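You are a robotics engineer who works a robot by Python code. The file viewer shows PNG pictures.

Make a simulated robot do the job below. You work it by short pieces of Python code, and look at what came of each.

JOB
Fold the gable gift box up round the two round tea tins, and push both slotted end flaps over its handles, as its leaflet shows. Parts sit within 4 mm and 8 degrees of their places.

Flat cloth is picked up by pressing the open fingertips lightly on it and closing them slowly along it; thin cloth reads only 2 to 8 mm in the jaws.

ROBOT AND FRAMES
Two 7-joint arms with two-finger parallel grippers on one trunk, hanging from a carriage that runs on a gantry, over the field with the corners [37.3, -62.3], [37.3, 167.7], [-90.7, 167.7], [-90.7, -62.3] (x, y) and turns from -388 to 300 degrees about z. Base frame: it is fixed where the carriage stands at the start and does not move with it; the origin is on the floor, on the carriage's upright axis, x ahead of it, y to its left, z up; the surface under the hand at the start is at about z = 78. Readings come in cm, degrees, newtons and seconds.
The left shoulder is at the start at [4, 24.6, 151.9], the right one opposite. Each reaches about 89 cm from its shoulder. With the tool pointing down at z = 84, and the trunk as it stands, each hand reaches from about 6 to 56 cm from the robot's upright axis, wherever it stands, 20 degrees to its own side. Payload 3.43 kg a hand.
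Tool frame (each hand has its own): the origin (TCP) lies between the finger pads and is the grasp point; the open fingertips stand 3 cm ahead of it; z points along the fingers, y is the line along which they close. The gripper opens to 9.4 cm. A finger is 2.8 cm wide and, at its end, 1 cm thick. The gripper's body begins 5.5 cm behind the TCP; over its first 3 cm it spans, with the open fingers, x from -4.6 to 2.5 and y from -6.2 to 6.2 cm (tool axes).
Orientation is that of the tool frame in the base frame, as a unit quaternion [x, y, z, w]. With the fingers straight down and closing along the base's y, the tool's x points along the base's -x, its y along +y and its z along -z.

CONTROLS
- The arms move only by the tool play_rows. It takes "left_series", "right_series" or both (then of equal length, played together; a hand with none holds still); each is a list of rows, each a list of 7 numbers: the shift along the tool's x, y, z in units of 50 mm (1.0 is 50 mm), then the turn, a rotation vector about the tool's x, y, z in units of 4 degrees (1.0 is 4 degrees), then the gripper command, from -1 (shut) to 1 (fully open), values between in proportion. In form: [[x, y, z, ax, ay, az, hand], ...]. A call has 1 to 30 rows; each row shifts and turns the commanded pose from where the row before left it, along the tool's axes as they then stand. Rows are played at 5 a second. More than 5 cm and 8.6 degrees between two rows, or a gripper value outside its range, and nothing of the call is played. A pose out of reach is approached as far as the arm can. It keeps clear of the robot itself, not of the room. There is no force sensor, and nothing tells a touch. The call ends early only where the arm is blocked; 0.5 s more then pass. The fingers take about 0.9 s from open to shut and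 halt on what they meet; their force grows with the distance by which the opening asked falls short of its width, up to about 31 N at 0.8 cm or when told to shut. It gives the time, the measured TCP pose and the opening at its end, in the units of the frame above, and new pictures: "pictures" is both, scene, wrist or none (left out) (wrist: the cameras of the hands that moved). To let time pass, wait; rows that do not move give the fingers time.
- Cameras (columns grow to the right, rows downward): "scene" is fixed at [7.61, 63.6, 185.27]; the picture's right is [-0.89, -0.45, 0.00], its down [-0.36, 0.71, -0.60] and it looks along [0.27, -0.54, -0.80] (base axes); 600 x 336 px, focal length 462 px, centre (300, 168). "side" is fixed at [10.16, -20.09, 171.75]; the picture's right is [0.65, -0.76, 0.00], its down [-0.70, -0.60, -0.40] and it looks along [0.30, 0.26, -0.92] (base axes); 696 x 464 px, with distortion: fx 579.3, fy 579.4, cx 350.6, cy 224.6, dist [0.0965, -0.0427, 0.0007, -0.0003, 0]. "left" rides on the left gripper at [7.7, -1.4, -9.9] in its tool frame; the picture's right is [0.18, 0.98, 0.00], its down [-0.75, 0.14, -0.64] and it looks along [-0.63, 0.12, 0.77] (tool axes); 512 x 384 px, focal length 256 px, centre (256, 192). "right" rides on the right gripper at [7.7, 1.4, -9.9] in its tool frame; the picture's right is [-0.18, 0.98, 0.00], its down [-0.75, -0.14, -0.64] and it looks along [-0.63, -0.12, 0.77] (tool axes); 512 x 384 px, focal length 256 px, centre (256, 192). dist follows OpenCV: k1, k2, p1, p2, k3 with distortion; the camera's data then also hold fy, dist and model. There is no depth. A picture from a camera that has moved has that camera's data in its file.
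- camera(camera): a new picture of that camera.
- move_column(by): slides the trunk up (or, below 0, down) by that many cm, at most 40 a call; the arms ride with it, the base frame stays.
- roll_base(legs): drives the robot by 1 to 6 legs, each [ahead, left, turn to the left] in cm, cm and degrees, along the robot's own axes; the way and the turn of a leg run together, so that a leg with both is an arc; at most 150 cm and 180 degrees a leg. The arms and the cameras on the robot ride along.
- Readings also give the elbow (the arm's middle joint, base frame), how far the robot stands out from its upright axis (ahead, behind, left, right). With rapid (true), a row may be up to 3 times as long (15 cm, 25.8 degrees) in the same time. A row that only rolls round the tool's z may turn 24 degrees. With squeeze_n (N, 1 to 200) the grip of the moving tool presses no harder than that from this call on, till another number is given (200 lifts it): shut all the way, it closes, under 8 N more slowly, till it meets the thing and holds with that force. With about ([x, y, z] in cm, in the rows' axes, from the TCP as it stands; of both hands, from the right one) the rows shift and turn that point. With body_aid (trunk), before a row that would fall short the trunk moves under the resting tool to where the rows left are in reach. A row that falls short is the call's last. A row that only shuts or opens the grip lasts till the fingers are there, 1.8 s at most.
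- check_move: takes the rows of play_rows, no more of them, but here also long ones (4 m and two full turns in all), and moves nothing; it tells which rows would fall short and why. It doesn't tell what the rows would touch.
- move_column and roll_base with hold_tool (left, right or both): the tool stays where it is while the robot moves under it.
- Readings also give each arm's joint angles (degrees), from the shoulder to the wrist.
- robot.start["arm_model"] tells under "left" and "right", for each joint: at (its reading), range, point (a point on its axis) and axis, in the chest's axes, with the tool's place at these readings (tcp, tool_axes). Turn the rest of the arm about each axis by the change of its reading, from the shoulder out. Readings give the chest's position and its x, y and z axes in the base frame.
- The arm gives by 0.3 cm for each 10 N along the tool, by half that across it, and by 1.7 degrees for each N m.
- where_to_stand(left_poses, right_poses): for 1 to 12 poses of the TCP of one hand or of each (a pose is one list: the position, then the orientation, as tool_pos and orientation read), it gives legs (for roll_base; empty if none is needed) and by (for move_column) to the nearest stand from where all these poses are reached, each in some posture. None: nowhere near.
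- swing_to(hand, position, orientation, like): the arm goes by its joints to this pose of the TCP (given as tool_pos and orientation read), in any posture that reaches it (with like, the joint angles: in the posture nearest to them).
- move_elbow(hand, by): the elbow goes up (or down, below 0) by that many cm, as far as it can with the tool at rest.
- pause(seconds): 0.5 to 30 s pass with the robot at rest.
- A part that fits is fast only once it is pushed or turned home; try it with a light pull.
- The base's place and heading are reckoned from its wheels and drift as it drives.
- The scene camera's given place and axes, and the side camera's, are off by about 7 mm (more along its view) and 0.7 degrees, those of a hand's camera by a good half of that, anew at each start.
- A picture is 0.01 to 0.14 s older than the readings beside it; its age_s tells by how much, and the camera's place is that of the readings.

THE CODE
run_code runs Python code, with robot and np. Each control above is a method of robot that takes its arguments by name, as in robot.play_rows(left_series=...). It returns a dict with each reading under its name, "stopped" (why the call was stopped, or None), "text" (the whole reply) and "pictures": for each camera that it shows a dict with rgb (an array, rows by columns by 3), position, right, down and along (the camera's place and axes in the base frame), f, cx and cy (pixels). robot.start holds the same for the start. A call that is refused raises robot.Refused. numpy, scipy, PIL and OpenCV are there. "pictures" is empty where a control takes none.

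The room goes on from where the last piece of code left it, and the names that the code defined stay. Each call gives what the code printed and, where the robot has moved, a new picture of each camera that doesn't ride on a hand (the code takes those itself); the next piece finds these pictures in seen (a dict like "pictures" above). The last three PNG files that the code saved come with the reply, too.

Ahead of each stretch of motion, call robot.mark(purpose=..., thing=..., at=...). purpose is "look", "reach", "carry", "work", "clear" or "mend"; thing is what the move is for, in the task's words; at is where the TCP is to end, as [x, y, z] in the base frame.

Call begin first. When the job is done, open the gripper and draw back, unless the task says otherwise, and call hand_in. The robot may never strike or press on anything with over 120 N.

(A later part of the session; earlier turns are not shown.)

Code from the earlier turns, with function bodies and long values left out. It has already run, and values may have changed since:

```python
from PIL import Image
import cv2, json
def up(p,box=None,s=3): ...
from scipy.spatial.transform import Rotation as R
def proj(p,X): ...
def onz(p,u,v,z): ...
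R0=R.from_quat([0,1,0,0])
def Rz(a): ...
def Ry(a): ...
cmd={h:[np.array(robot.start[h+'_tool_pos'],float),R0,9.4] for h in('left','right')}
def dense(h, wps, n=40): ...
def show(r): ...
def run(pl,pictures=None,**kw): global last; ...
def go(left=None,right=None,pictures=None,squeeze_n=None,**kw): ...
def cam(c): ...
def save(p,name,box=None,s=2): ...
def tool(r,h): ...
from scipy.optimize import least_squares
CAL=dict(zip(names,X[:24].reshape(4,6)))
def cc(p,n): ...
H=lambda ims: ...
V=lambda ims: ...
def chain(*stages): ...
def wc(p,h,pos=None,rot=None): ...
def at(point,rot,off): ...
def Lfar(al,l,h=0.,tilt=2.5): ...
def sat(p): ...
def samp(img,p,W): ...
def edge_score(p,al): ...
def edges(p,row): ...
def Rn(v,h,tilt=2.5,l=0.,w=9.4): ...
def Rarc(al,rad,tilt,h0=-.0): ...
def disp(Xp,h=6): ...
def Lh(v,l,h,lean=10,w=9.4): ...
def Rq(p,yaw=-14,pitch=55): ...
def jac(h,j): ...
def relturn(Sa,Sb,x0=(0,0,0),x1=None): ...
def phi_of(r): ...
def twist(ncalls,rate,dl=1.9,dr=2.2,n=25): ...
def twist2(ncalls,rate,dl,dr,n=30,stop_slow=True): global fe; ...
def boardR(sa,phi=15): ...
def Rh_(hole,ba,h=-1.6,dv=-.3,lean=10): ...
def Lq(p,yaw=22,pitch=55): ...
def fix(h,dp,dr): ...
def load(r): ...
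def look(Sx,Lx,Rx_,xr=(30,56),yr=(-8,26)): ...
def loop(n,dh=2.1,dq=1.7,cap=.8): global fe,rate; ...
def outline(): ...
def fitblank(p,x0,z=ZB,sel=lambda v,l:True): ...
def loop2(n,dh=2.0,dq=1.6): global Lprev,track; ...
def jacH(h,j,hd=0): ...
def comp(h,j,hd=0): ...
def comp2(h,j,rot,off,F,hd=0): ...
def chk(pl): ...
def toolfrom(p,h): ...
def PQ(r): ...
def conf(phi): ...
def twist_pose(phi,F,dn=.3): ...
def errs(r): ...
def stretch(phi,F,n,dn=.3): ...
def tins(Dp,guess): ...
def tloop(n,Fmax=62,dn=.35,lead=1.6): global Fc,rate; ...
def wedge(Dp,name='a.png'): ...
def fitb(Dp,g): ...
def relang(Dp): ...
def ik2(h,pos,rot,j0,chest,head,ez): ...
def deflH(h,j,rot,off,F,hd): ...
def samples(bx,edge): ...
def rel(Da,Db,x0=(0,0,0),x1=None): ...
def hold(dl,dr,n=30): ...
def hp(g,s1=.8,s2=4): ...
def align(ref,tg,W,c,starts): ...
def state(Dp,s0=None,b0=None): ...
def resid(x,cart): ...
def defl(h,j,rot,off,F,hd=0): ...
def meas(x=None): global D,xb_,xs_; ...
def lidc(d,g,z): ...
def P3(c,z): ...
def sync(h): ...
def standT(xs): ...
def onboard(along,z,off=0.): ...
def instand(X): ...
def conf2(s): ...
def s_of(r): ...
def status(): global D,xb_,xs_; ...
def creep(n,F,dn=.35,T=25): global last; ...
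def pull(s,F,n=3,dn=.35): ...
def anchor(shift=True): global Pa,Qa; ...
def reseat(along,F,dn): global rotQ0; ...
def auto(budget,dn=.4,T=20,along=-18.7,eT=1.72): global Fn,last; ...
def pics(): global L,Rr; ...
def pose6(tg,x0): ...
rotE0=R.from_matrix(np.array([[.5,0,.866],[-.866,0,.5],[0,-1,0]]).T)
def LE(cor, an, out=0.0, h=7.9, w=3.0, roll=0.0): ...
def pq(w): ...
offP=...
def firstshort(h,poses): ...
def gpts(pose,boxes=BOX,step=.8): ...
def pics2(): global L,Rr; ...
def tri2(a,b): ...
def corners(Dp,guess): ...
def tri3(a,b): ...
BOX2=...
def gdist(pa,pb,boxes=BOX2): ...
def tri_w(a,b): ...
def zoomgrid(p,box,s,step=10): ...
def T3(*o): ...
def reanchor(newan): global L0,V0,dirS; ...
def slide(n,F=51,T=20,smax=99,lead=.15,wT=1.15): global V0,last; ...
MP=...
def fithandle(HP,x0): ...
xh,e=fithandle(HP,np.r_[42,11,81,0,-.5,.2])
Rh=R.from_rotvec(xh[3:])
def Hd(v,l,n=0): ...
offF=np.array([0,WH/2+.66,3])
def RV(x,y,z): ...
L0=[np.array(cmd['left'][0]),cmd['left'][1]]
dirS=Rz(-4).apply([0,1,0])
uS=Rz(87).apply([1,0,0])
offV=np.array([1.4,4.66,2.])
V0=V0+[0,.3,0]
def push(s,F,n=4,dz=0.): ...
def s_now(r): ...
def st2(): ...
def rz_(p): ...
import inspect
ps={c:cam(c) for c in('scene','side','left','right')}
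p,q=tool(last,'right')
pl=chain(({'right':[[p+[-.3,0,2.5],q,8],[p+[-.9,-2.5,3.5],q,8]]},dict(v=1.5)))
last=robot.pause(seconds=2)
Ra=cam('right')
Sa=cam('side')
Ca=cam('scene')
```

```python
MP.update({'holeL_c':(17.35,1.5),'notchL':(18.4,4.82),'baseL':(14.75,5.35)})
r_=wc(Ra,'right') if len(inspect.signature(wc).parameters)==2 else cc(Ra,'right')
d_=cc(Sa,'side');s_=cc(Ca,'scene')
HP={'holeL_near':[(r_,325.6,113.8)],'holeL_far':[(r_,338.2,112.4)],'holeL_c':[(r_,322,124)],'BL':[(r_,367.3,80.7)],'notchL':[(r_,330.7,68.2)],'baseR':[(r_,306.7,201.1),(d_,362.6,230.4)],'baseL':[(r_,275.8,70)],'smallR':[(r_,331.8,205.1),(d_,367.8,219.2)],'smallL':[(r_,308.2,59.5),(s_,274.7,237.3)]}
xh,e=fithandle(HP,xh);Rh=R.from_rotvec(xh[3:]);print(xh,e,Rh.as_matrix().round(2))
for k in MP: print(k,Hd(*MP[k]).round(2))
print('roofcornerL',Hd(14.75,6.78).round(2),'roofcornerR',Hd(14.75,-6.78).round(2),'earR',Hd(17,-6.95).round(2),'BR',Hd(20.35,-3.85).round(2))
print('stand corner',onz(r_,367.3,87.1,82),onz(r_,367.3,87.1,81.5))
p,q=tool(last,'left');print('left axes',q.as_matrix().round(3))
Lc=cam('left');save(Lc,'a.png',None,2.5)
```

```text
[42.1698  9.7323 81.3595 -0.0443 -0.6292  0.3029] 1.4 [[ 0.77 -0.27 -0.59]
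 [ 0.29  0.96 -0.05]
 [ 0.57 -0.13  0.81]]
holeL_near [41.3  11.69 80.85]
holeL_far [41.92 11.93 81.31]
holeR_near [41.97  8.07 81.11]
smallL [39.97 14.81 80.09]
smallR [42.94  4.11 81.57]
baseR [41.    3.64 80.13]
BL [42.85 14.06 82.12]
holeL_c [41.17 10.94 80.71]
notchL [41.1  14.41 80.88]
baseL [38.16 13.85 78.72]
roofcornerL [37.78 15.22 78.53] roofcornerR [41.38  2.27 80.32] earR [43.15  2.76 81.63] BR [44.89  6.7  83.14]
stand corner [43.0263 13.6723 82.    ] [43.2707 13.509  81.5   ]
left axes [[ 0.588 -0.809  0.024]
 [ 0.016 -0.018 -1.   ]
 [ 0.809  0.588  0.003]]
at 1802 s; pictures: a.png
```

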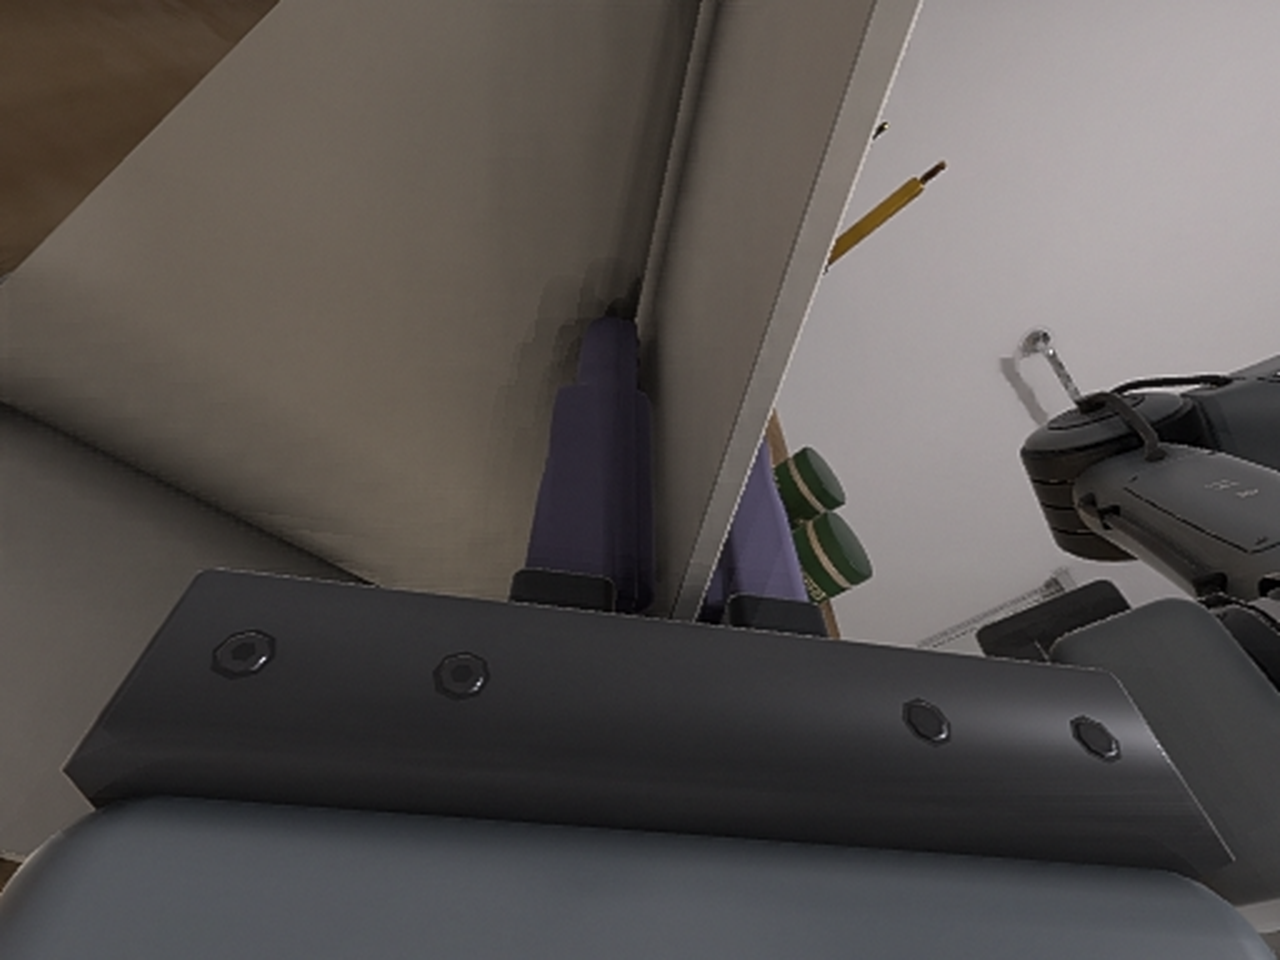

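```python
sync('left');cmd['left'][2]=0
pL,qL=tool(last,'left');p,q=tool(last,'right')
piv=np.array([43.0,13.7,82.0])
def tiltL(dz,dp,dx=0): return [piv+[dx,0,dz]+Ry(dp).apply(pL-piv),Ry(dp)*qL,0]
rotP=Rz(10)*Ry(-8)*Rz(-90)*R0
a=[at([38.6,8.0,83.6],rotP,[0,0,3]),rotP,0]
print(gdist(a,tiltL(3,5)))
robot.mark(purpose='mend',thing='far handle of the box, wedged in the leaflet stand',at=a[0].round(1).tolist())
pl=chain(({'right':[a]},dict(v=1.5)),({'left':[tiltL(3,5)]},dict(v=.5)))
if chk(pl): run(pl)
R1=cam('right');last=robot.pause(seconds=8);R2=cam('right');show(last)
Image.fromarray(H([np.array(up(R1,(150,0,512,260),2.3)),np.array(up(R2,(150,0,512,260),2.3))])).save('a.png')
Image.fromarray(zoomgrid(R2,(200,10,512,250),4.5)).save('b.png')
```

```text
3.2737747111082705
12 every row is in reach
left [50.37  7.79 93.37] err [-0.2141  0.09    0.0493] rot err [ 1.3  0.5 -0.7] w 0.73 j [49.9, 33.5, -91.0, 71.2, 0.7, 50.8, -88.7]
right [38.14  7.95 86.29] err [-0.0488  0.0225 -0.2808] rot err [0.2 0.4 0.5] w 1.49 j [11.7, 2.8, -56.3, 97.6, 43.4, -98.6, 92.6]
t 1805.3 stopped None chest [0.3, 5.82, 133.14]
left [50.42  7.91 93.38] err [-0.1641  0.21    0.0593] rot err [ 1.4  0.4 -0.6] w 0.73 j [49.9, 33.6, -91.0, 71.3, 0.7, 50.8, -88.7]
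right [38.18  7.99 86.27] err [-0.0088  0.0625 -0.3008] rot err [0.  0.3 0.5] w 0.0 j [11.7, 2.7, -56.2, 97.4, 43.4, -98.5, 92.6]
t 1813.3 stopped None chest [0.3, 5.82, 133.14]
at 1813 s; pictures: scene, side, a.png, b.png
```

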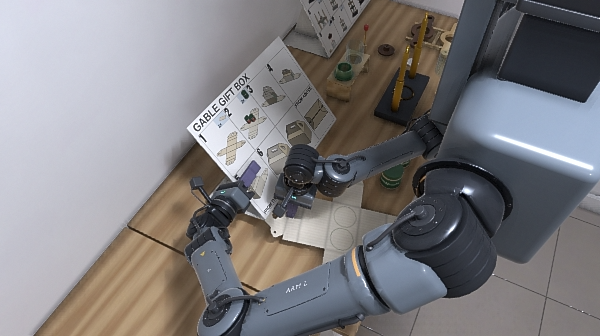

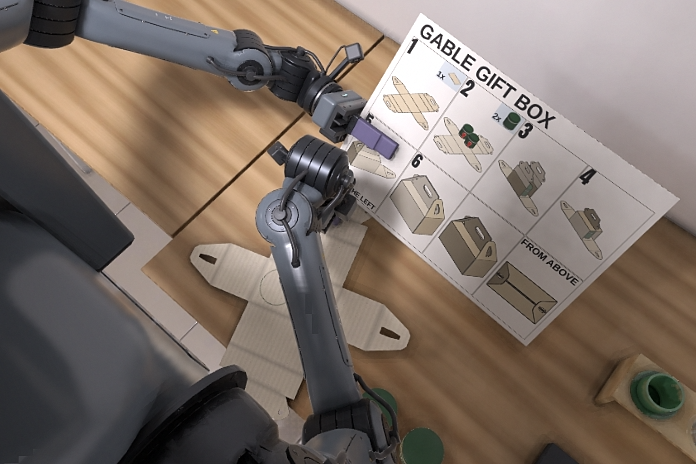

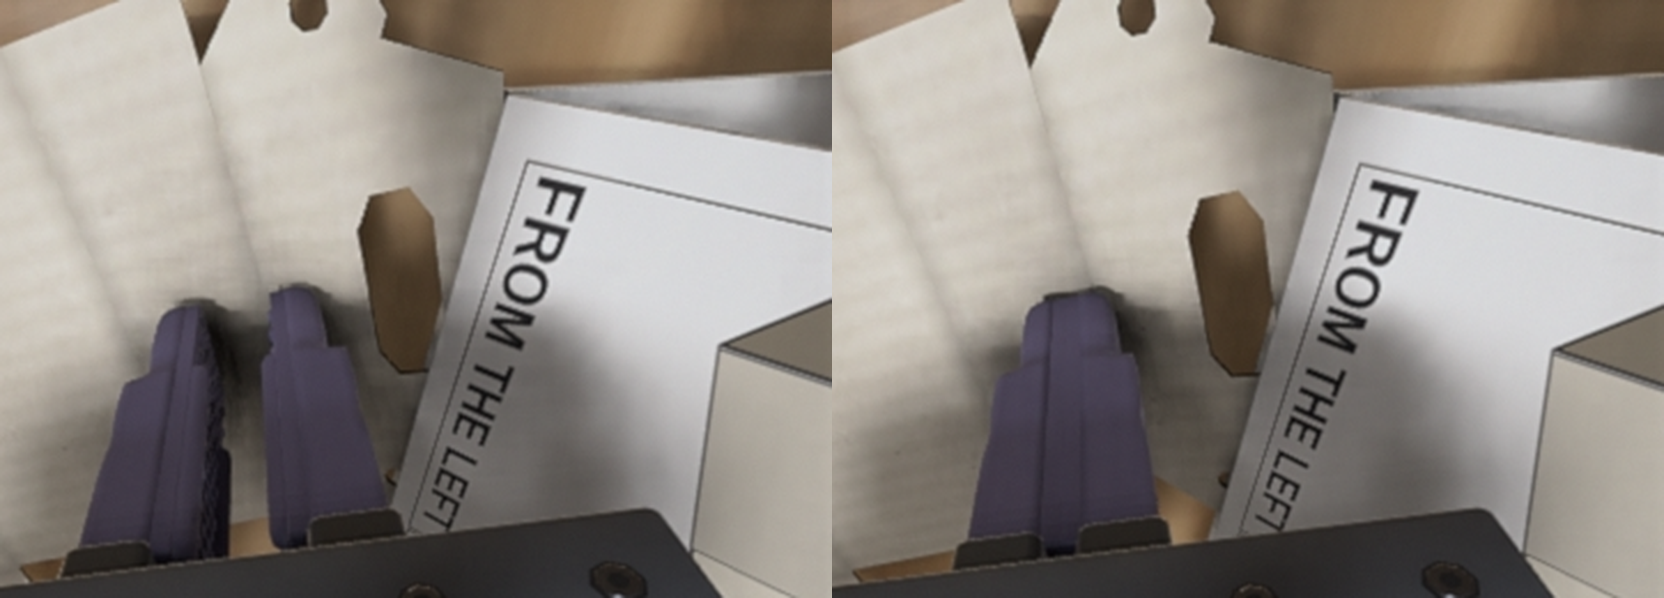

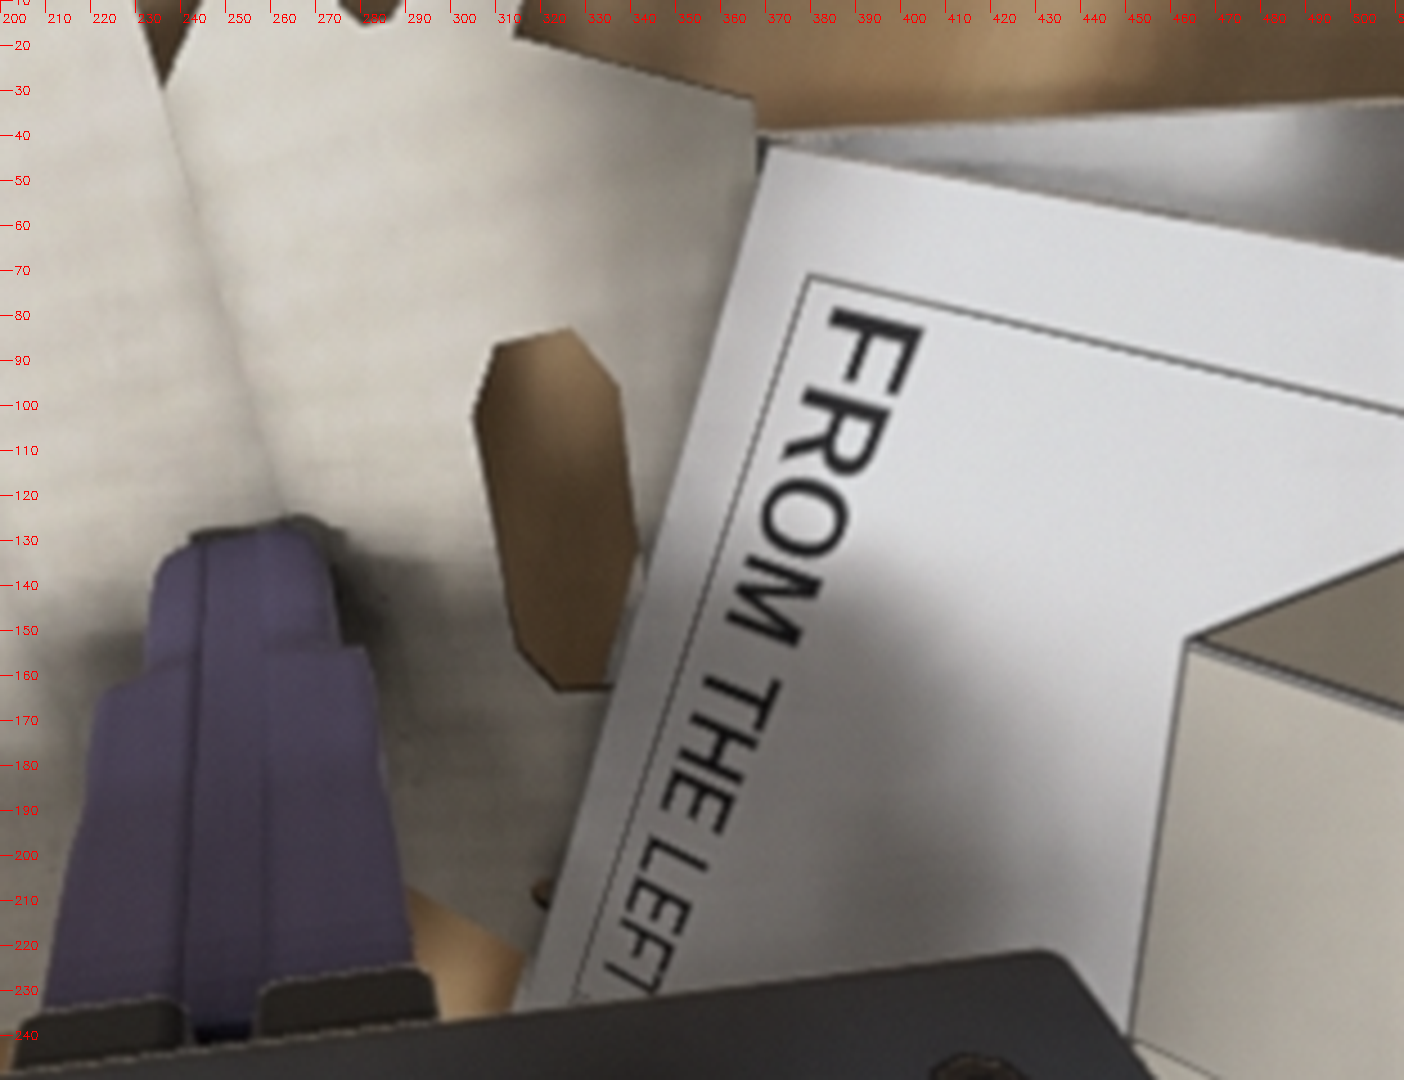

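```python
r_=wc(R2,'right',*tool(last,'right'))
HP={'holeL_near':[(r_,310,86.7)],'holeL_far':[(r_,326.7,82.9)],'holeL_c':[(r_,305.1,101.6)],'holeR_near':[(r_,314.7,154.4)],'BL':[(r_,367.6,32.2)],'notchL':[(r_,314.4,18.2)],'baseL':[(r_,236.2,29.6)],'smallR':[(r_,321.1,208.4)]}
xh,e=fithandle(HP,xh+[0,0,3,0,0,0]);Rh=R.from_rotvec(xh[3:]);print(xh,e,Rh.as_matrix().round(2))
for k in MP: print(k,Hd(*MP[k]).round(2))
p,q=tool(last,'right');print('tip',p+q.apply([0,0,3]))
robot.mark(purpose='mend',thing='far handle of the box, wedged in the leaflet stand',at=(p+[.3,0,-1.5]).round(1).tolist())
ims=[]
for k in range(2):
    go(right=[[cmd['right'][0]+[.15,0,-.7],None,0]],v=.25);last=robot.pause(seconds=5);show(last)
    ims.append(cam('right'))
Image.fromarray(H([np.array(up(i,(150,0,512,260),2.3)) for i in ims])).save('a.png')
Image.fromarray(zoomgrid(ims[-1],(200,0,512,240),4.5)).save('b.png')
```

```text
[41.9413  9.859  84.3756 -0.0235 -0.5396  0.2897] 0.7 [[ 0.82 -0.27 -0.51]
 [ 0.28  0.96 -0.05]
 [ 0.5  -0.1   0.86]]
holeL_near [41.05 11.83 83.97]
holeL_far [41.71 12.06 84.37]
holeR_near [41.7   8.2  84.13]
smallL [39.69 14.97 83.36]
smallR [42.67  4.23 84.46]
baseR [40.6   3.79 83.2 ]
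BL [42.73 14.17 85.12]
holeL_c [40.9  11.08 83.84]
notchL [40.88 14.56 84.04]
baseL [37.75 14.05 82.15]
tip [38.5724  8.0685 83.2968]
left [50.43  7.9  93.33] err [-0.1541  0.2     0.0093] rot err [ 1.3 -0.2 -0.5] w 0.73 j [49.9, 33.6, -91.1, 71.2, 0.9, 50.7, -89.2]
right [38.47  7.99 85.67] err [ 0.1312  0.0625 -0.2008] rot err [0.  0.3 0.5] w 0.0 j [11.1, 2.2, -55.4, 96.3, 43.2, -97.2, 91.8]
t 1814.9 stopped None chest [0.3, 5.82, 133.14]
left [50.43  7.89 93.33] err [-0.1541  0.19    0.0093] rot err [ 1.3 -0.3 -0.5] w 0.73 j [49.8, 33.6, -91.1, 71.3, 1.0, 50.7, -89.2]
right [38.45  7.99 85.64] err [ 0.1112  0.0625 -0.2308] rot err [0.  0.3 0.5] w 0.0 j [11.0, 2.1, -55.4, 96.3, 43.2, -97.2, 91.8]
t 1819.9 stopped None chest [0.3, 5.82, 133.14]
left [50.31  7.87 93.26] err [-0.2741  0.17   -0.0607] rot err [ 1.3 -0.8 -0.5] w 0.75 j [49.8, 33.5, -91.2, 71.2, 1.3, 50.7, -89.7]
right [38.66  8.01 85.11] err [ 0.1712  0.0825 -0.0608] rot err [0.1 0.1 0.6] w 0.0 j [10.6, 1.6, -54.8, 95.4, 43.1, -96.1, 91.3]
t 1821.4 stopped None chest [0.31, 5.82, 133.14]
left [50.48  7.78 93.27] err [-0.1041  0.08   -0.0507] rot err [ 0.9 -0.7 -0.4] w 0.76 j [49.5, 33.4, -90.9, 71.1, 1.5, 50.9, -89.6]
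right [38.47  8.05 84.94] err [-0.0188  0.1225 -0.2308] rot err [0.  0.3 0.7] w 0.0 j [10.4, 1.6, -54.7, 95.3, 43.1, -96.0, 91.2]
t 1826.4 stopped None chest [0.31, 5.82, 133.14]
at 1826 s; pictures: scene, side, a.png, b.png
```

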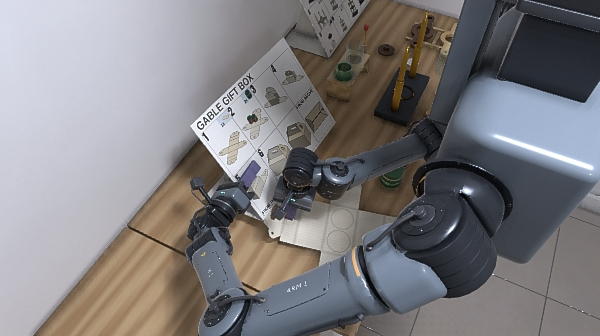

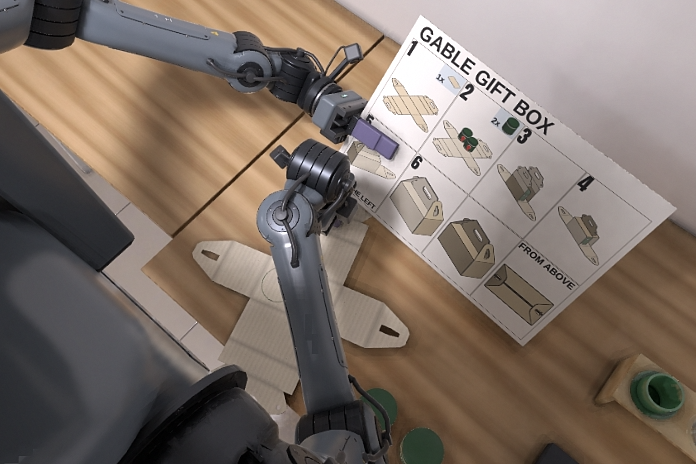

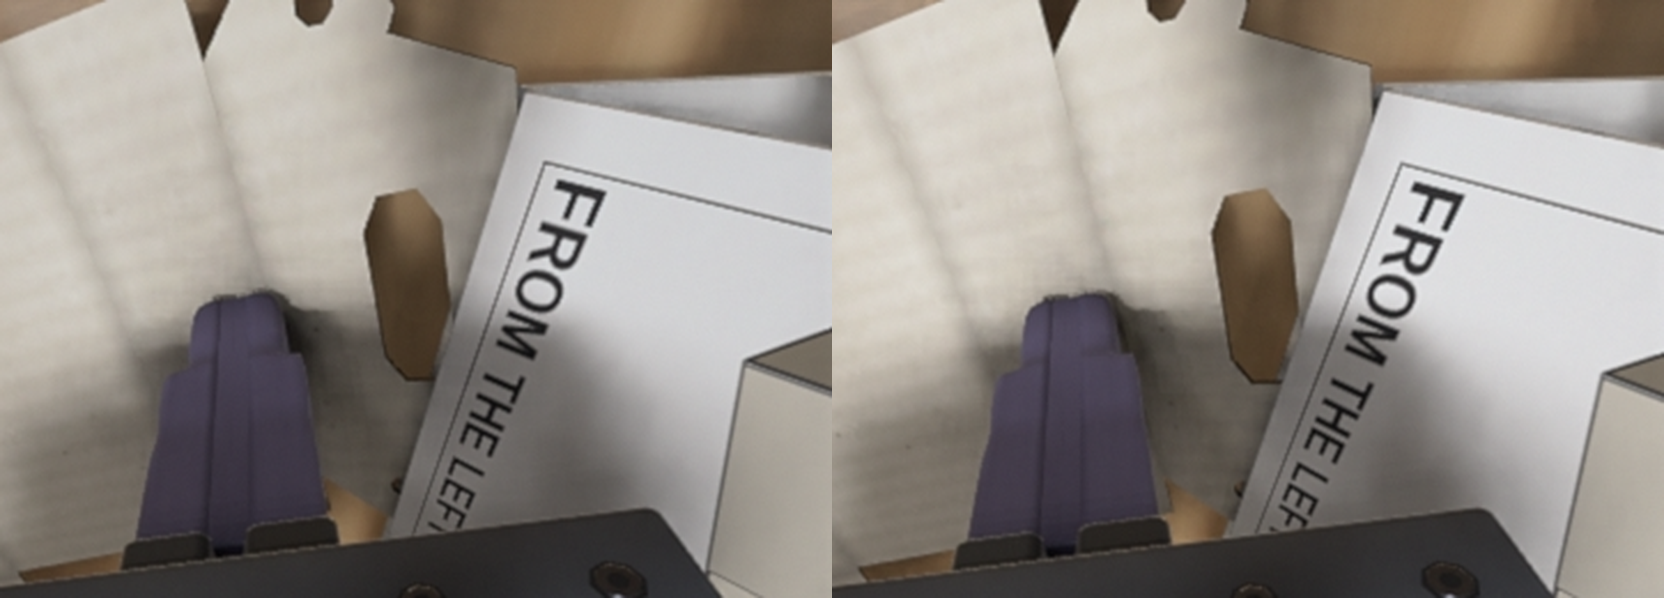

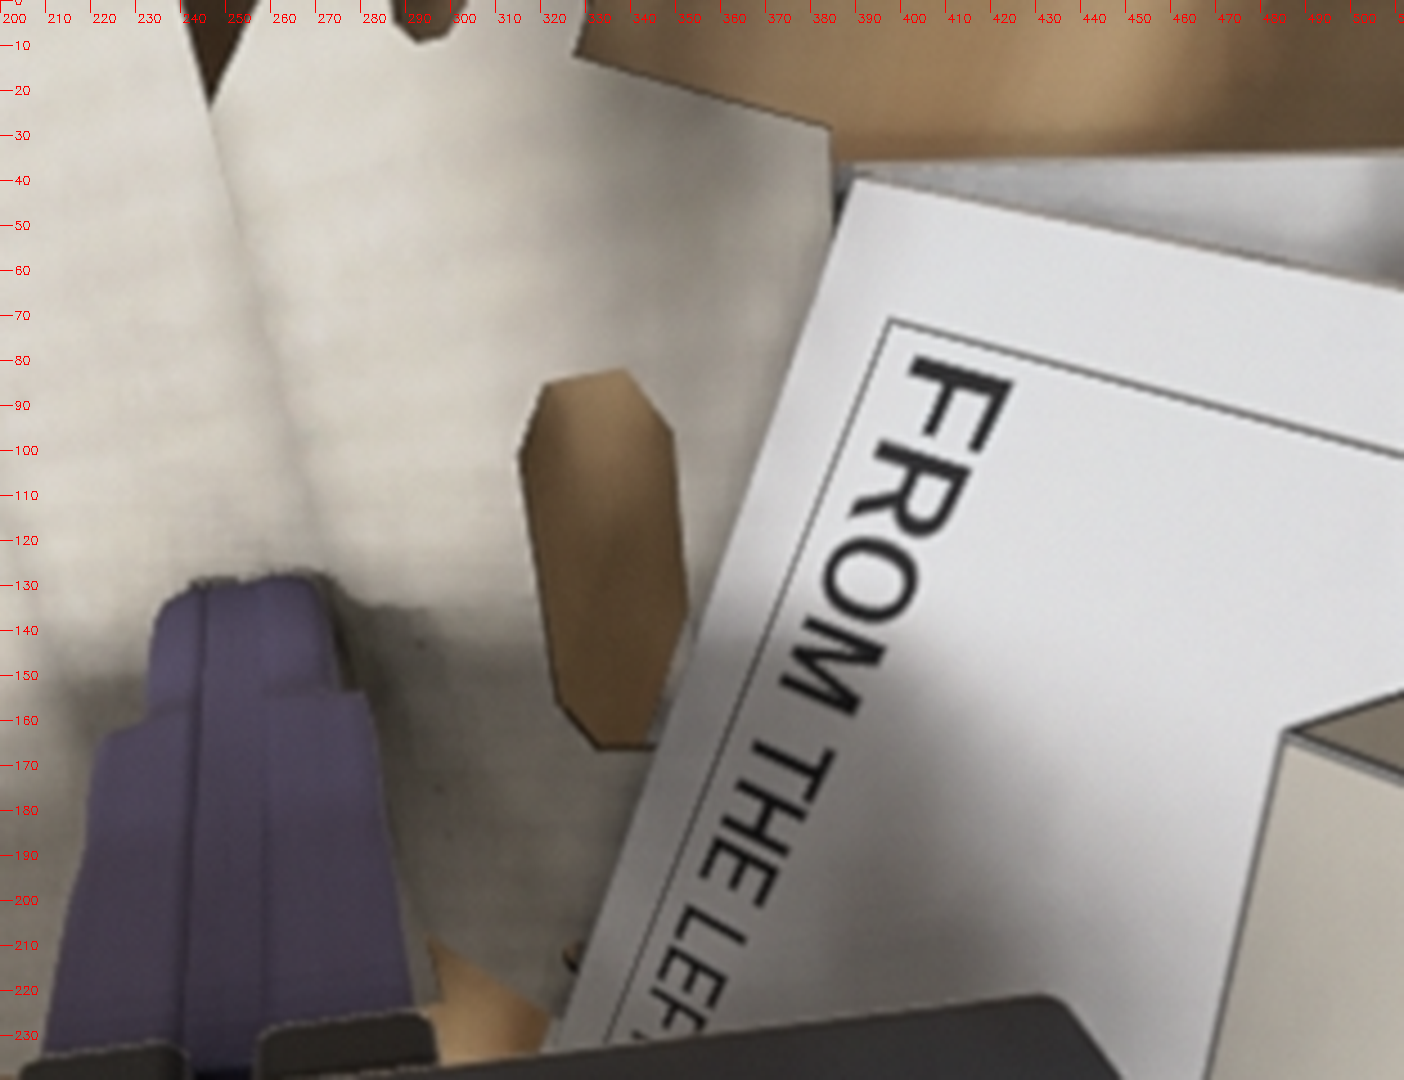

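```python
R3=ims[-1]
r_=wc(R3,'right',*tool(last,'right'))
Z=lambda x,y,x0=200,y0=0,s=4.5:(x0+x/s,y0+y/s)
HP={k:[(r_,*Z(*v))] for k,v in {'holeL_near':(545,385),'holeL_far':(626,369),'holeL_c':(519,457),'holeR_near':(555,703),'BL':(832,127),'notchL':(575,56),'baseL':(209,107),'smallR':(576,957),'baseR':(428,935)}.items()}
xh,e=fithandle(HP,xh);Rh=R.from_rotvec(xh[3:]);print(xh,e,Rh.as_matrix().round(2))
for k in MP: print(k,Hd(*MP[k]).round(2))
D=seen['side'];S=seen['scene']
Image.fromarray(H([zoomgrid(D,(400,0,440,40),10),zoomgrid(D,(655,190,695,230),10),zoomgrid(D,(505,325,545,365),10)])).save('a.png')
Image.fromarray(H([zoomgrid(S,(175,105,215,145),10),zoomgrid(S,(260,20,300,60),10),zoomgrid(S,(315,100,355,140),10)])).save('b.png')
```

```text
[42.4776 10.1502 83.7665 -0.0269 -0.6162  0.2885] 2.1 [[ 0.78 -0.26 -0.57]
 [ 0.27  0.96 -0.06]
 [ 0.57 -0.11  0.82]]
holeL_near [41.62 12.13 83.31]
holeL_far [42.24 12.35 83.76]
holeR_near [42.26  8.5  83.49]
smallL [40.31 15.27 82.62]
smallR [43.2   4.52 83.86]
baseR [41.23  4.09 82.44]
BL [43.21 14.45 84.6 ]
holeL_c [41.48 11.38 83.16]
notchL [41.44 14.85 83.39]
baseL [38.47 14.36 81.26]
at 1826 s; pictures: a.png, b.png
```

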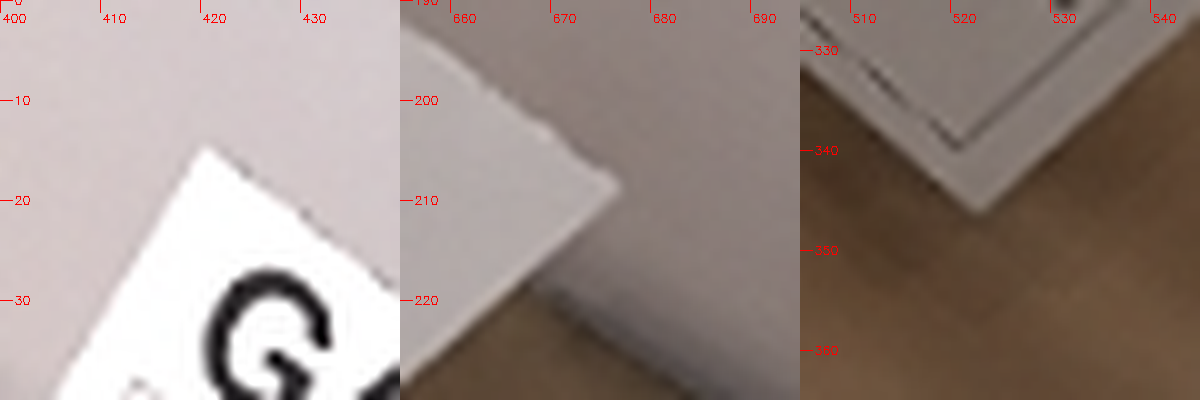

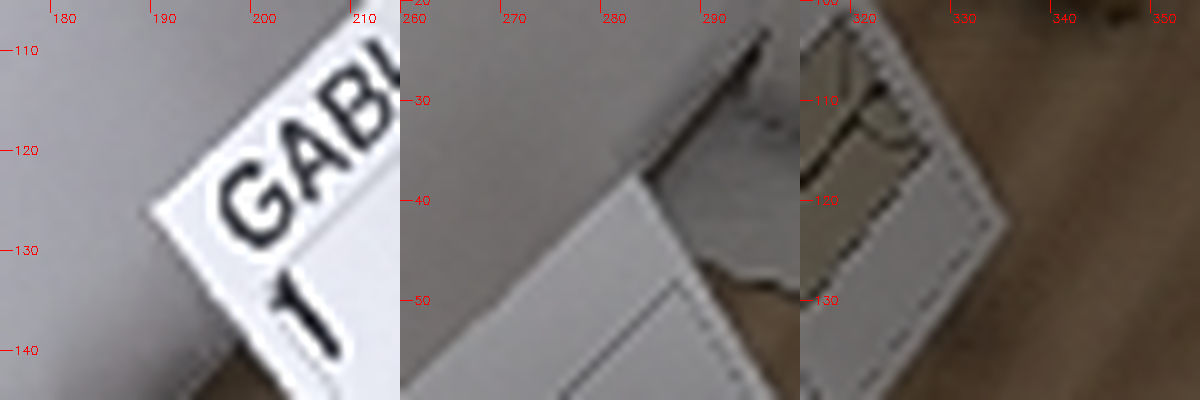

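```python
d_=cc(D,'side');s_=cc(S,'scene')
TL=T3((d_,420.5,14.3),(s_,189.8,126));TR=T3((d_,677,208.6),(s_,283.7,37.3));BRc=T3((d_,523,346.5),(s_,335.8,122.3))
print(TL,TR,BRc,np.linalg.norm(TL-TR),np.linalg.norm(TR-BRc))
u=(TR-BRc)/np.linalg.norm(TR-BRc);e_=(TL-TR)/np.linalg.norm(TL-TR)
print('lean',np.degrees(np.arctan2(u[0],u[2])),'edge',e_,'BL',BRc+TL-TR)
n=Rh.apply([0,0,1]);print('handle pitch',np.degrees(np.arctan2(-n[0],n[2])))
print(onz(r_,*Z(853,178),84.6))
```

```text
[ 62.06  11.45 108.38] [ 60.58 -30.53 104.85] [ 41.9  -27.95  81.57] 42.15414214522696 29.959259002852527
lean 38.74374926908464 edge [0.0351 0.9959 0.0837] BL [43.38 14.03 85.1 ]
handle pitch 35.06278220238111
[43.5306 14.0681 84.6   ]
at 1826 s; pictures: none, as the robot has not moved
```

```python
ims=[R3]
for k in range(3):
    last=robot.pause(seconds=12);show(last);ims.append(cam('right'))
Image.fromarray(H([np.array(up(i,(310,10,430,200),3.4)) for i in ims])).save('a.png')
```

```text
left [50.47  7.78 93.3 ] err [-0.1141  0.08   -0.0207] rot err [ 0.7 -0.9 -0.2] w 0.76 j [49.3, 33.4, -90.7, 70.9, 1.7, 51.2, -89.6]
right [38.47  8.02 84.9 ] err [-0.0188  0.0925 -0.2708] rot err [0.  0.3 0.5] w 0.0 j [10.4, 1.6, -54.6, 95.3, 43.0, -96.0, 91.1]
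t 1841.6 stopped None chest [0.31, 5.82, 133.14]
left [50.46  7.78 93.3 ] err [-0.1241  0.08   -0.0207] rot err [ 0.7 -0.8 -0.2] w 0.75 j [49.4, 33.4, -90.8, 70.9, 1.6, 51.2, -89.6]
right [38.48  8.02 84.9 ] err [-0.0088  0.0925 -0.2708] rot err [0.  0.3 0.5] w 0.0 j [10.4, 1.6, -54.6, 95.3, 43.0, -96.0, 91.1]
t 1853.7 stopped None chest [0.31, 5.81, 133.14]
left [50.47  7.77 93.3 ] err [-0.1141  0.07   -0.0207] rot err [ 0.7 -0.8 -0.2] w 0.73 j [49.3, 33.4, -90.7, 70.9, 1.6, 51.2, -89.6]
right [38.48  8.02 84.91] err [-0.0088  0.0925 -0.2608] rot err [0.  0.3 0.5] w 0.0 j [10.4, 1.5, -54.6, 95.3, 43.0, -96.0, 91.1]
t 1865.7 stopped None chest [0.31, 5.81, 133.14]
at 1866 s; pictures: scene, side, a.png
```

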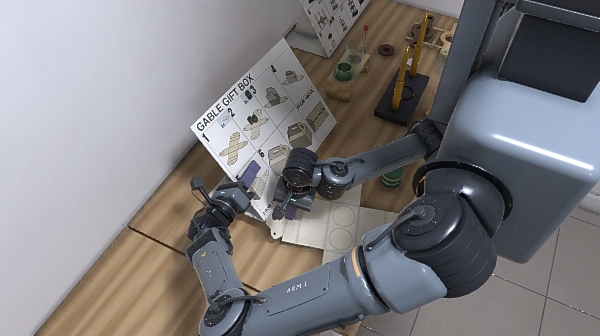

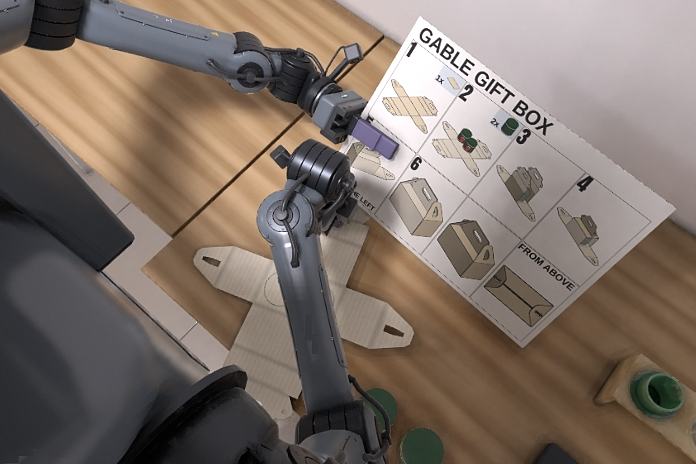

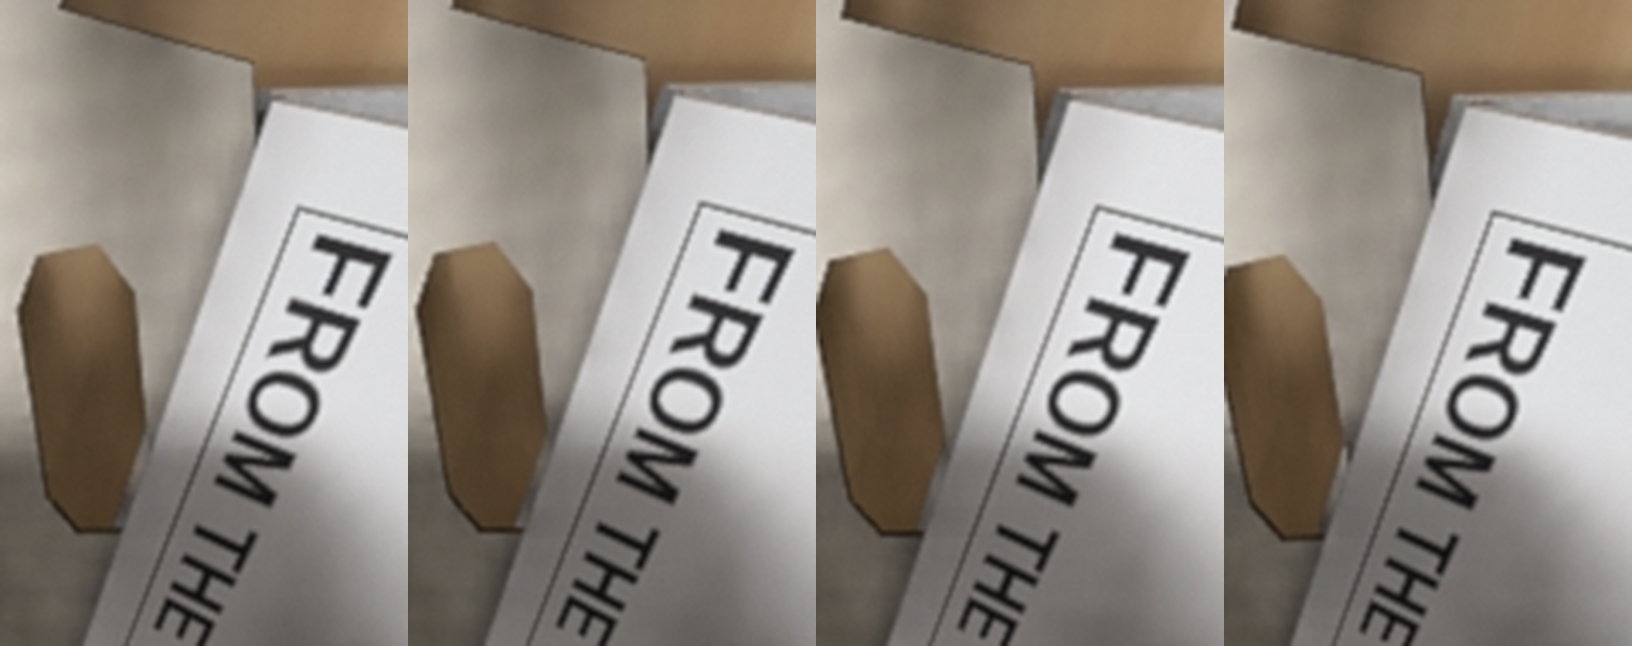

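```python
R4=ims[-1];P4=tool(last,'right')
go(right=[[cmd['right'][0]+[0,0,-.4],None,0]],v=.2)
ims=[R4]
for k in range(3):
    last=robot.pause(seconds=12);show(last);ims.append(cam('right'))
Image.fromarray(H([np.array(up(i,(300,10,430,240),3.1)) for i in ims])).save('a.png')
Image.fromarray(zoomgrid(ims[-1],(200,0,512,240),4.5)).save('b.png')
```

```text
left [50.43  7.77 93.25] err [-0.1541  0.07   -0.0707] rot err [ 0.7 -0.8 -0.3] w 0.75 j [49.4, 33.4, -90.8, 70.9, 1.6, 51.1, -89.6]
right [38.59  7.97 84.75] err [ 0.1012  0.0425 -0.0208] rot err [0.1 0.3 0.7] w 0.0 j [10.1, 1.3, -54.3, 94.9, 43.0, -95.4, 90.9]
t 1869.8 stopped None chest [0.31, 5.82, 133.14]
left [50.48  7.82 93.32] err [-0.1041  0.12   -0.0007] rot err [ 0.6 -0.8 -0.3] w 0.79 j [49.4, 33.4, -90.8, 70.9, 1.6, 51.2, -89.5]
right [38.47  8.05 84.56] err [-0.0188  0.1225 -0.2108] rot err [0.  0.3 0.5] w 0.0 j [10.0, 1.2, -54.2, 94.7, 42.9, -95.2, 90.8]
t 1881.8 stopped None chest [0.31, 5.81, 133.14]
left [50.48  7.82 93.32] err [-0.1041  0.12   -0.0007] rot err [ 0.6 -0.8 -0.4] w 0.76 j [49.4, 33.4, -90.7, 70.9, 1.6, 51.3, -89.5]
right [38.47  8.05 84.56] err [-0.0188  0.1225 -0.2108] rot err [0.  0.3 0.5] w 0.0 j [10.0, 1.2, -54.2, 94.7, 42.9, -95.2, 90.8]
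t 1893.8 stopped None chest [0.31, 5.81, 133.14]
left [50.47  7.83 93.32] err [-0.1141  0.13   -0.0007] rot err [ 0.6 -0.6 -0.4] w 0.76 j [49.3, 33.4, -90.7, 70.9, 1.7, 51.3, -89.5]
right [38.47  8.05 84.55] err [-0.0188  0.1225 -0.2208] rot err [0.  0.3 0.5] w 0.0 j [10.0, 1.2, -54.2, 94.7, 42.9, -95.2, 90.8]
t 1905.9 stopped None chest [0.31, 5.82, 133.14]
at 1906 s; pictures: scene, side, a.png, b.png
```

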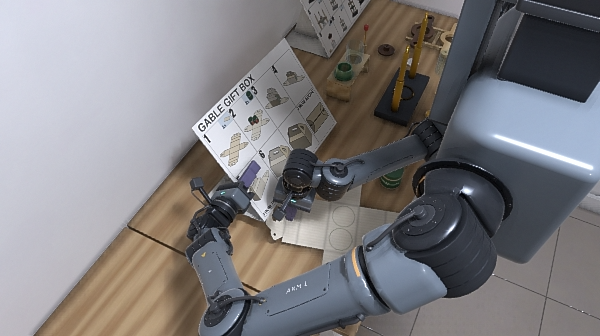

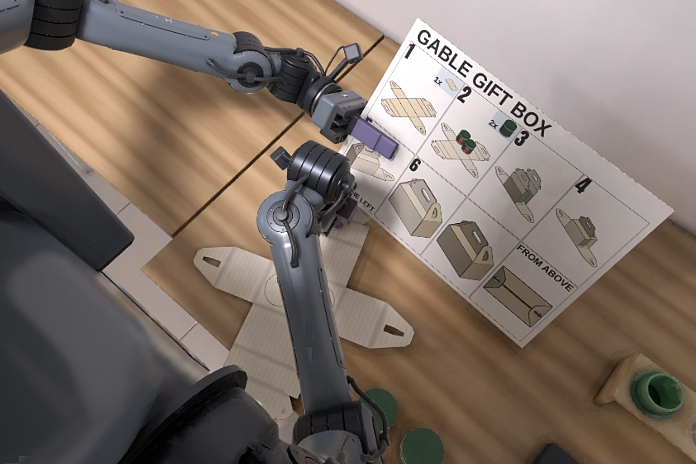

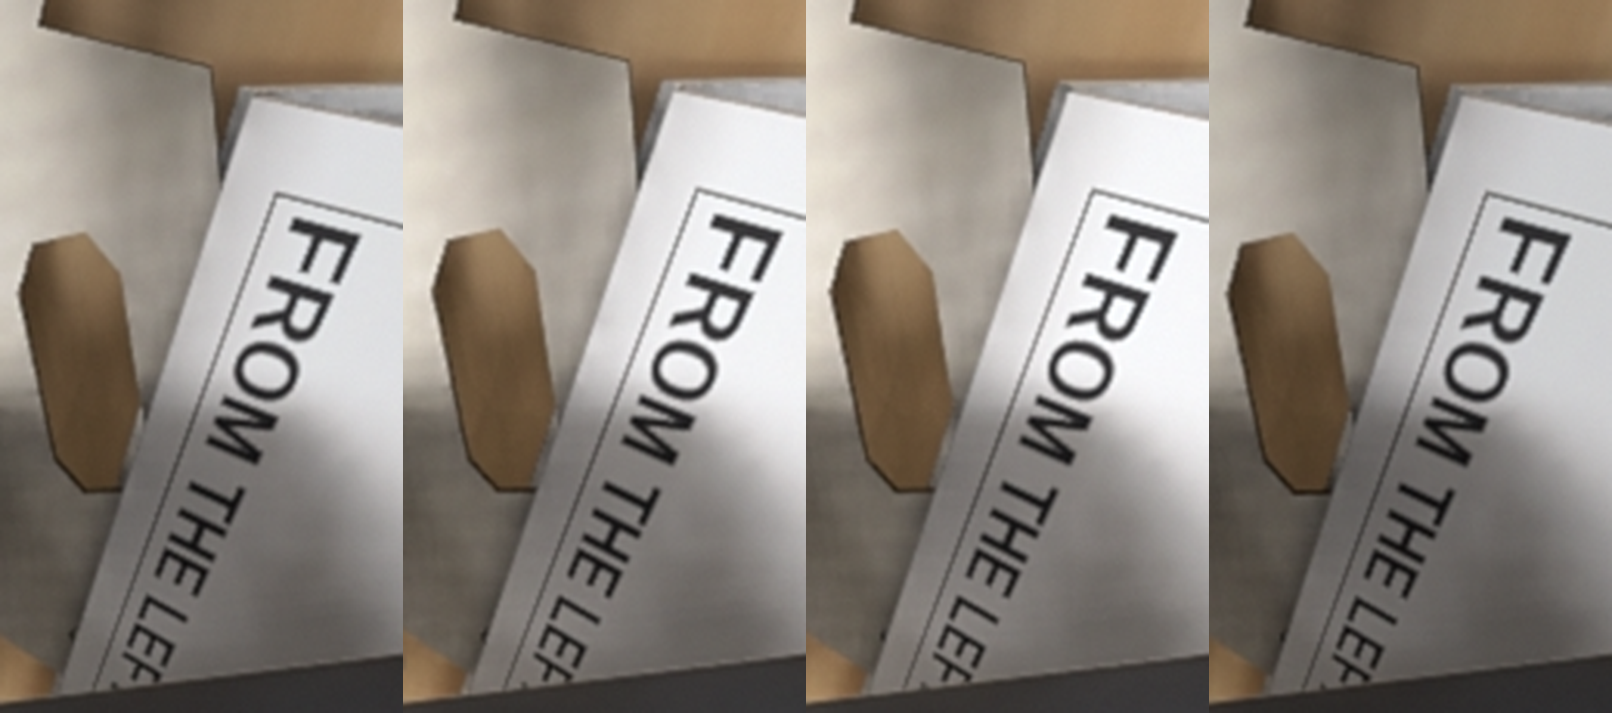

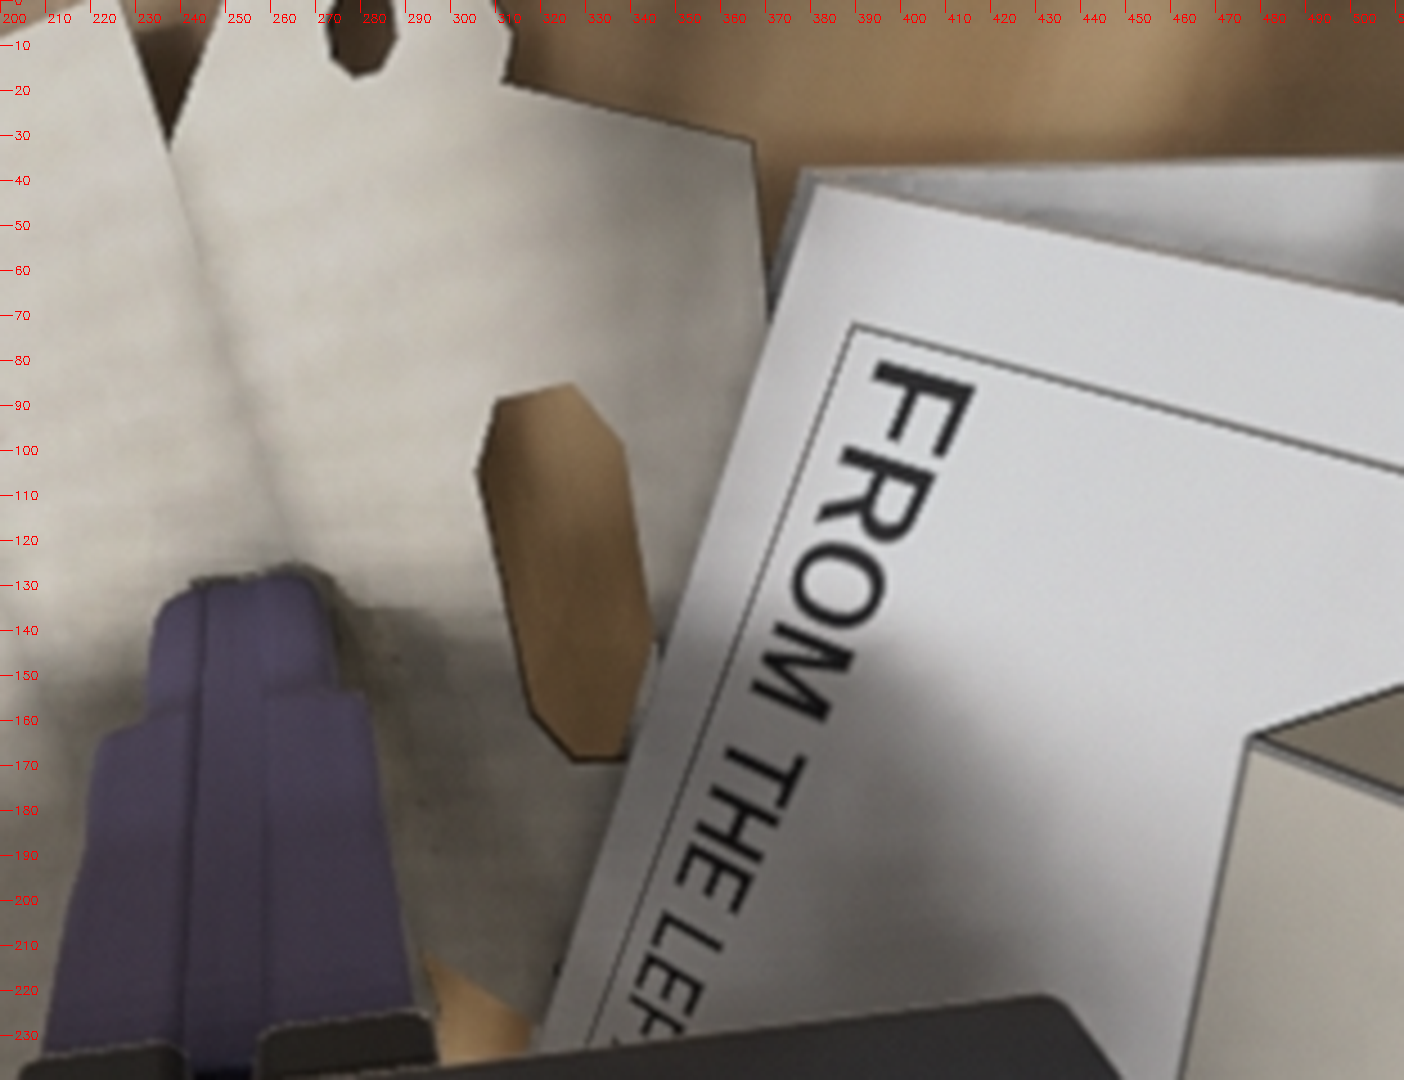

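```python
r_=wc(ims[-1],'right',*tool(last,'right'))
HP={k:[(r_,*Z(*v))] for k,v in {'holeL_near':(496,401),'holeL_far':(571,383),'holeL_c':(476,470),'holeR_near':(528,714),'BL':(754,141),'notchL':(501,83),'baseL':(169,152),'baseR':(424,950)}.items()}
xh,e=fithandle(HP,xh);Rh=R.from_rotvec(xh[3:]);print(xh,e)
# stand pose: origin = board's bottom left corner; axes depth, left, up
UB=np.array([.5,0,.866])
def SP(x,a,b): return x[:3]+R.from_rotvec(x[3:]).apply(np.multiply.outer(b,UB)-np.multiply.outer(a,[0,1,0]))
obs=[(d_,0,29.85,420.5,14.3),(s_,0,29.85,189.8,126),(d_,42.1,29.85,677,208.6),(s_,42.1,29.85,283.7,37.3),(d_,42.1,0,523,346.5),(s_,42.1,0,335.8,122.3)]
xs0=least_squares(lambda x:np.concatenate([proj(c,SP(x,a,b))-[u,v] for c,a,b,u,v in obs]),[43.4,14,85,.08,.15,0]).x
def rect(c,x,k=10):
    a,b=np.meshgrid(np.arange(0,42.1,1/k),np.arange(0,29.85,1/k));uv=(proj(c,SP(x,a.ravel(),b.ravel()))-.5).reshape(*a.shape,2).astype(np.float32)
    g=cv2.cvtColor(np.asarray(c['rgb'],np.uint8),cv2.COLOR_RGB2GRAY).astype(np.float32);g=cv2.remap(g,uv[...,0],uv[...,1],cv2.INTER_CUBIC)
    return np.clip(128+250*(g/cv2.GaussianBlur(g,(0,0),12)-1),0,255).astype(np.uint8)
REF={'side':rect(d_,xs0),'scene':rect(s_,xs0)}
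def fitstand(x,pics=None):
    cs={n:cc(pics[n] if pics else cam(n),n) for n in REF};x=np.array(x,float)
    for it in range(4):
        ob=[]
        for n,c in cs.items():
            m=np.full(REF[n].shape,255,np.uint8);m[:150,:110]=0
            p0=cv2.goodFeaturesToTrack(REF[n],120,.03,8,mask=m);p1,ok,er=cv2.calcOpticalFlowPyrLK(REF[n],rect(c,x),p0,None,winSize=(31,31),maxLevel=3 if it<2 else 1)
            k=(ok[:,0]>0);p0=p0[k,0]/10;p1=p1[k,0]/10;ob.append((c,p0,proj(c,SP(x,p1[:,0],p1[:,1]))))
        s=least_squares(lambda x:np.concatenate([(proj(c,SP(x,p[:,0],p[:,1]))-uv).ravel() for c,p,uv in ob]),x,loss='cauchy',f_scale=.5);x=s.x
    print('stand',x[:3].round(2),'yaw/pitch/roll',R.from_rotvec(x[3:]).as_euler('ZYX',degrees=True).round(1),'med',np.median(np.abs(s.fun)).round(2));return x
xs=fitstand(xs0,seen);print(xs0)
Rs=R.from_rotvec(xs[3:]);print('corner by hand cam',onz(r_,*Z(814,183),xs[2]))
relR=Rs.inv()*Rh;relp=Rs.inv().apply(xh[:3]-xs[:3]);print(relp,relR.as_matrix().round(2))
pL,qL=tool(last,'left');print('left in stand',Rs.inv().apply(pL-xs[:3]),(Rs.inv()*qL*rotE0.inv()).as_rotvec(degrees=True))
```

```text
[42.1189 10.0075 83.3305 -0.0616 -0.6693  0.3415] 1.7
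stand [43.08 13.97 84.85] yaw/pitch/roll [-1.4  8.6  4.4] med 0.04
[43.3139 14.013  85.3225  0.0865  0.1572 -0.0282]
corner by hand cam [42.8345 14.1181 84.8487]
[-0.6251 -4.0994 -1.3198] [[ 0.62 -0.28 -0.73]
 [ 0.4   0.92 -0.02]
 [ 0.67 -0.28  0.69]]
left in stand [ 6.1788 -5.2165  9.9378] [-4.3027  1.842   2.3828]
at 1906 s; pictures: none, as the robot has not moved
```

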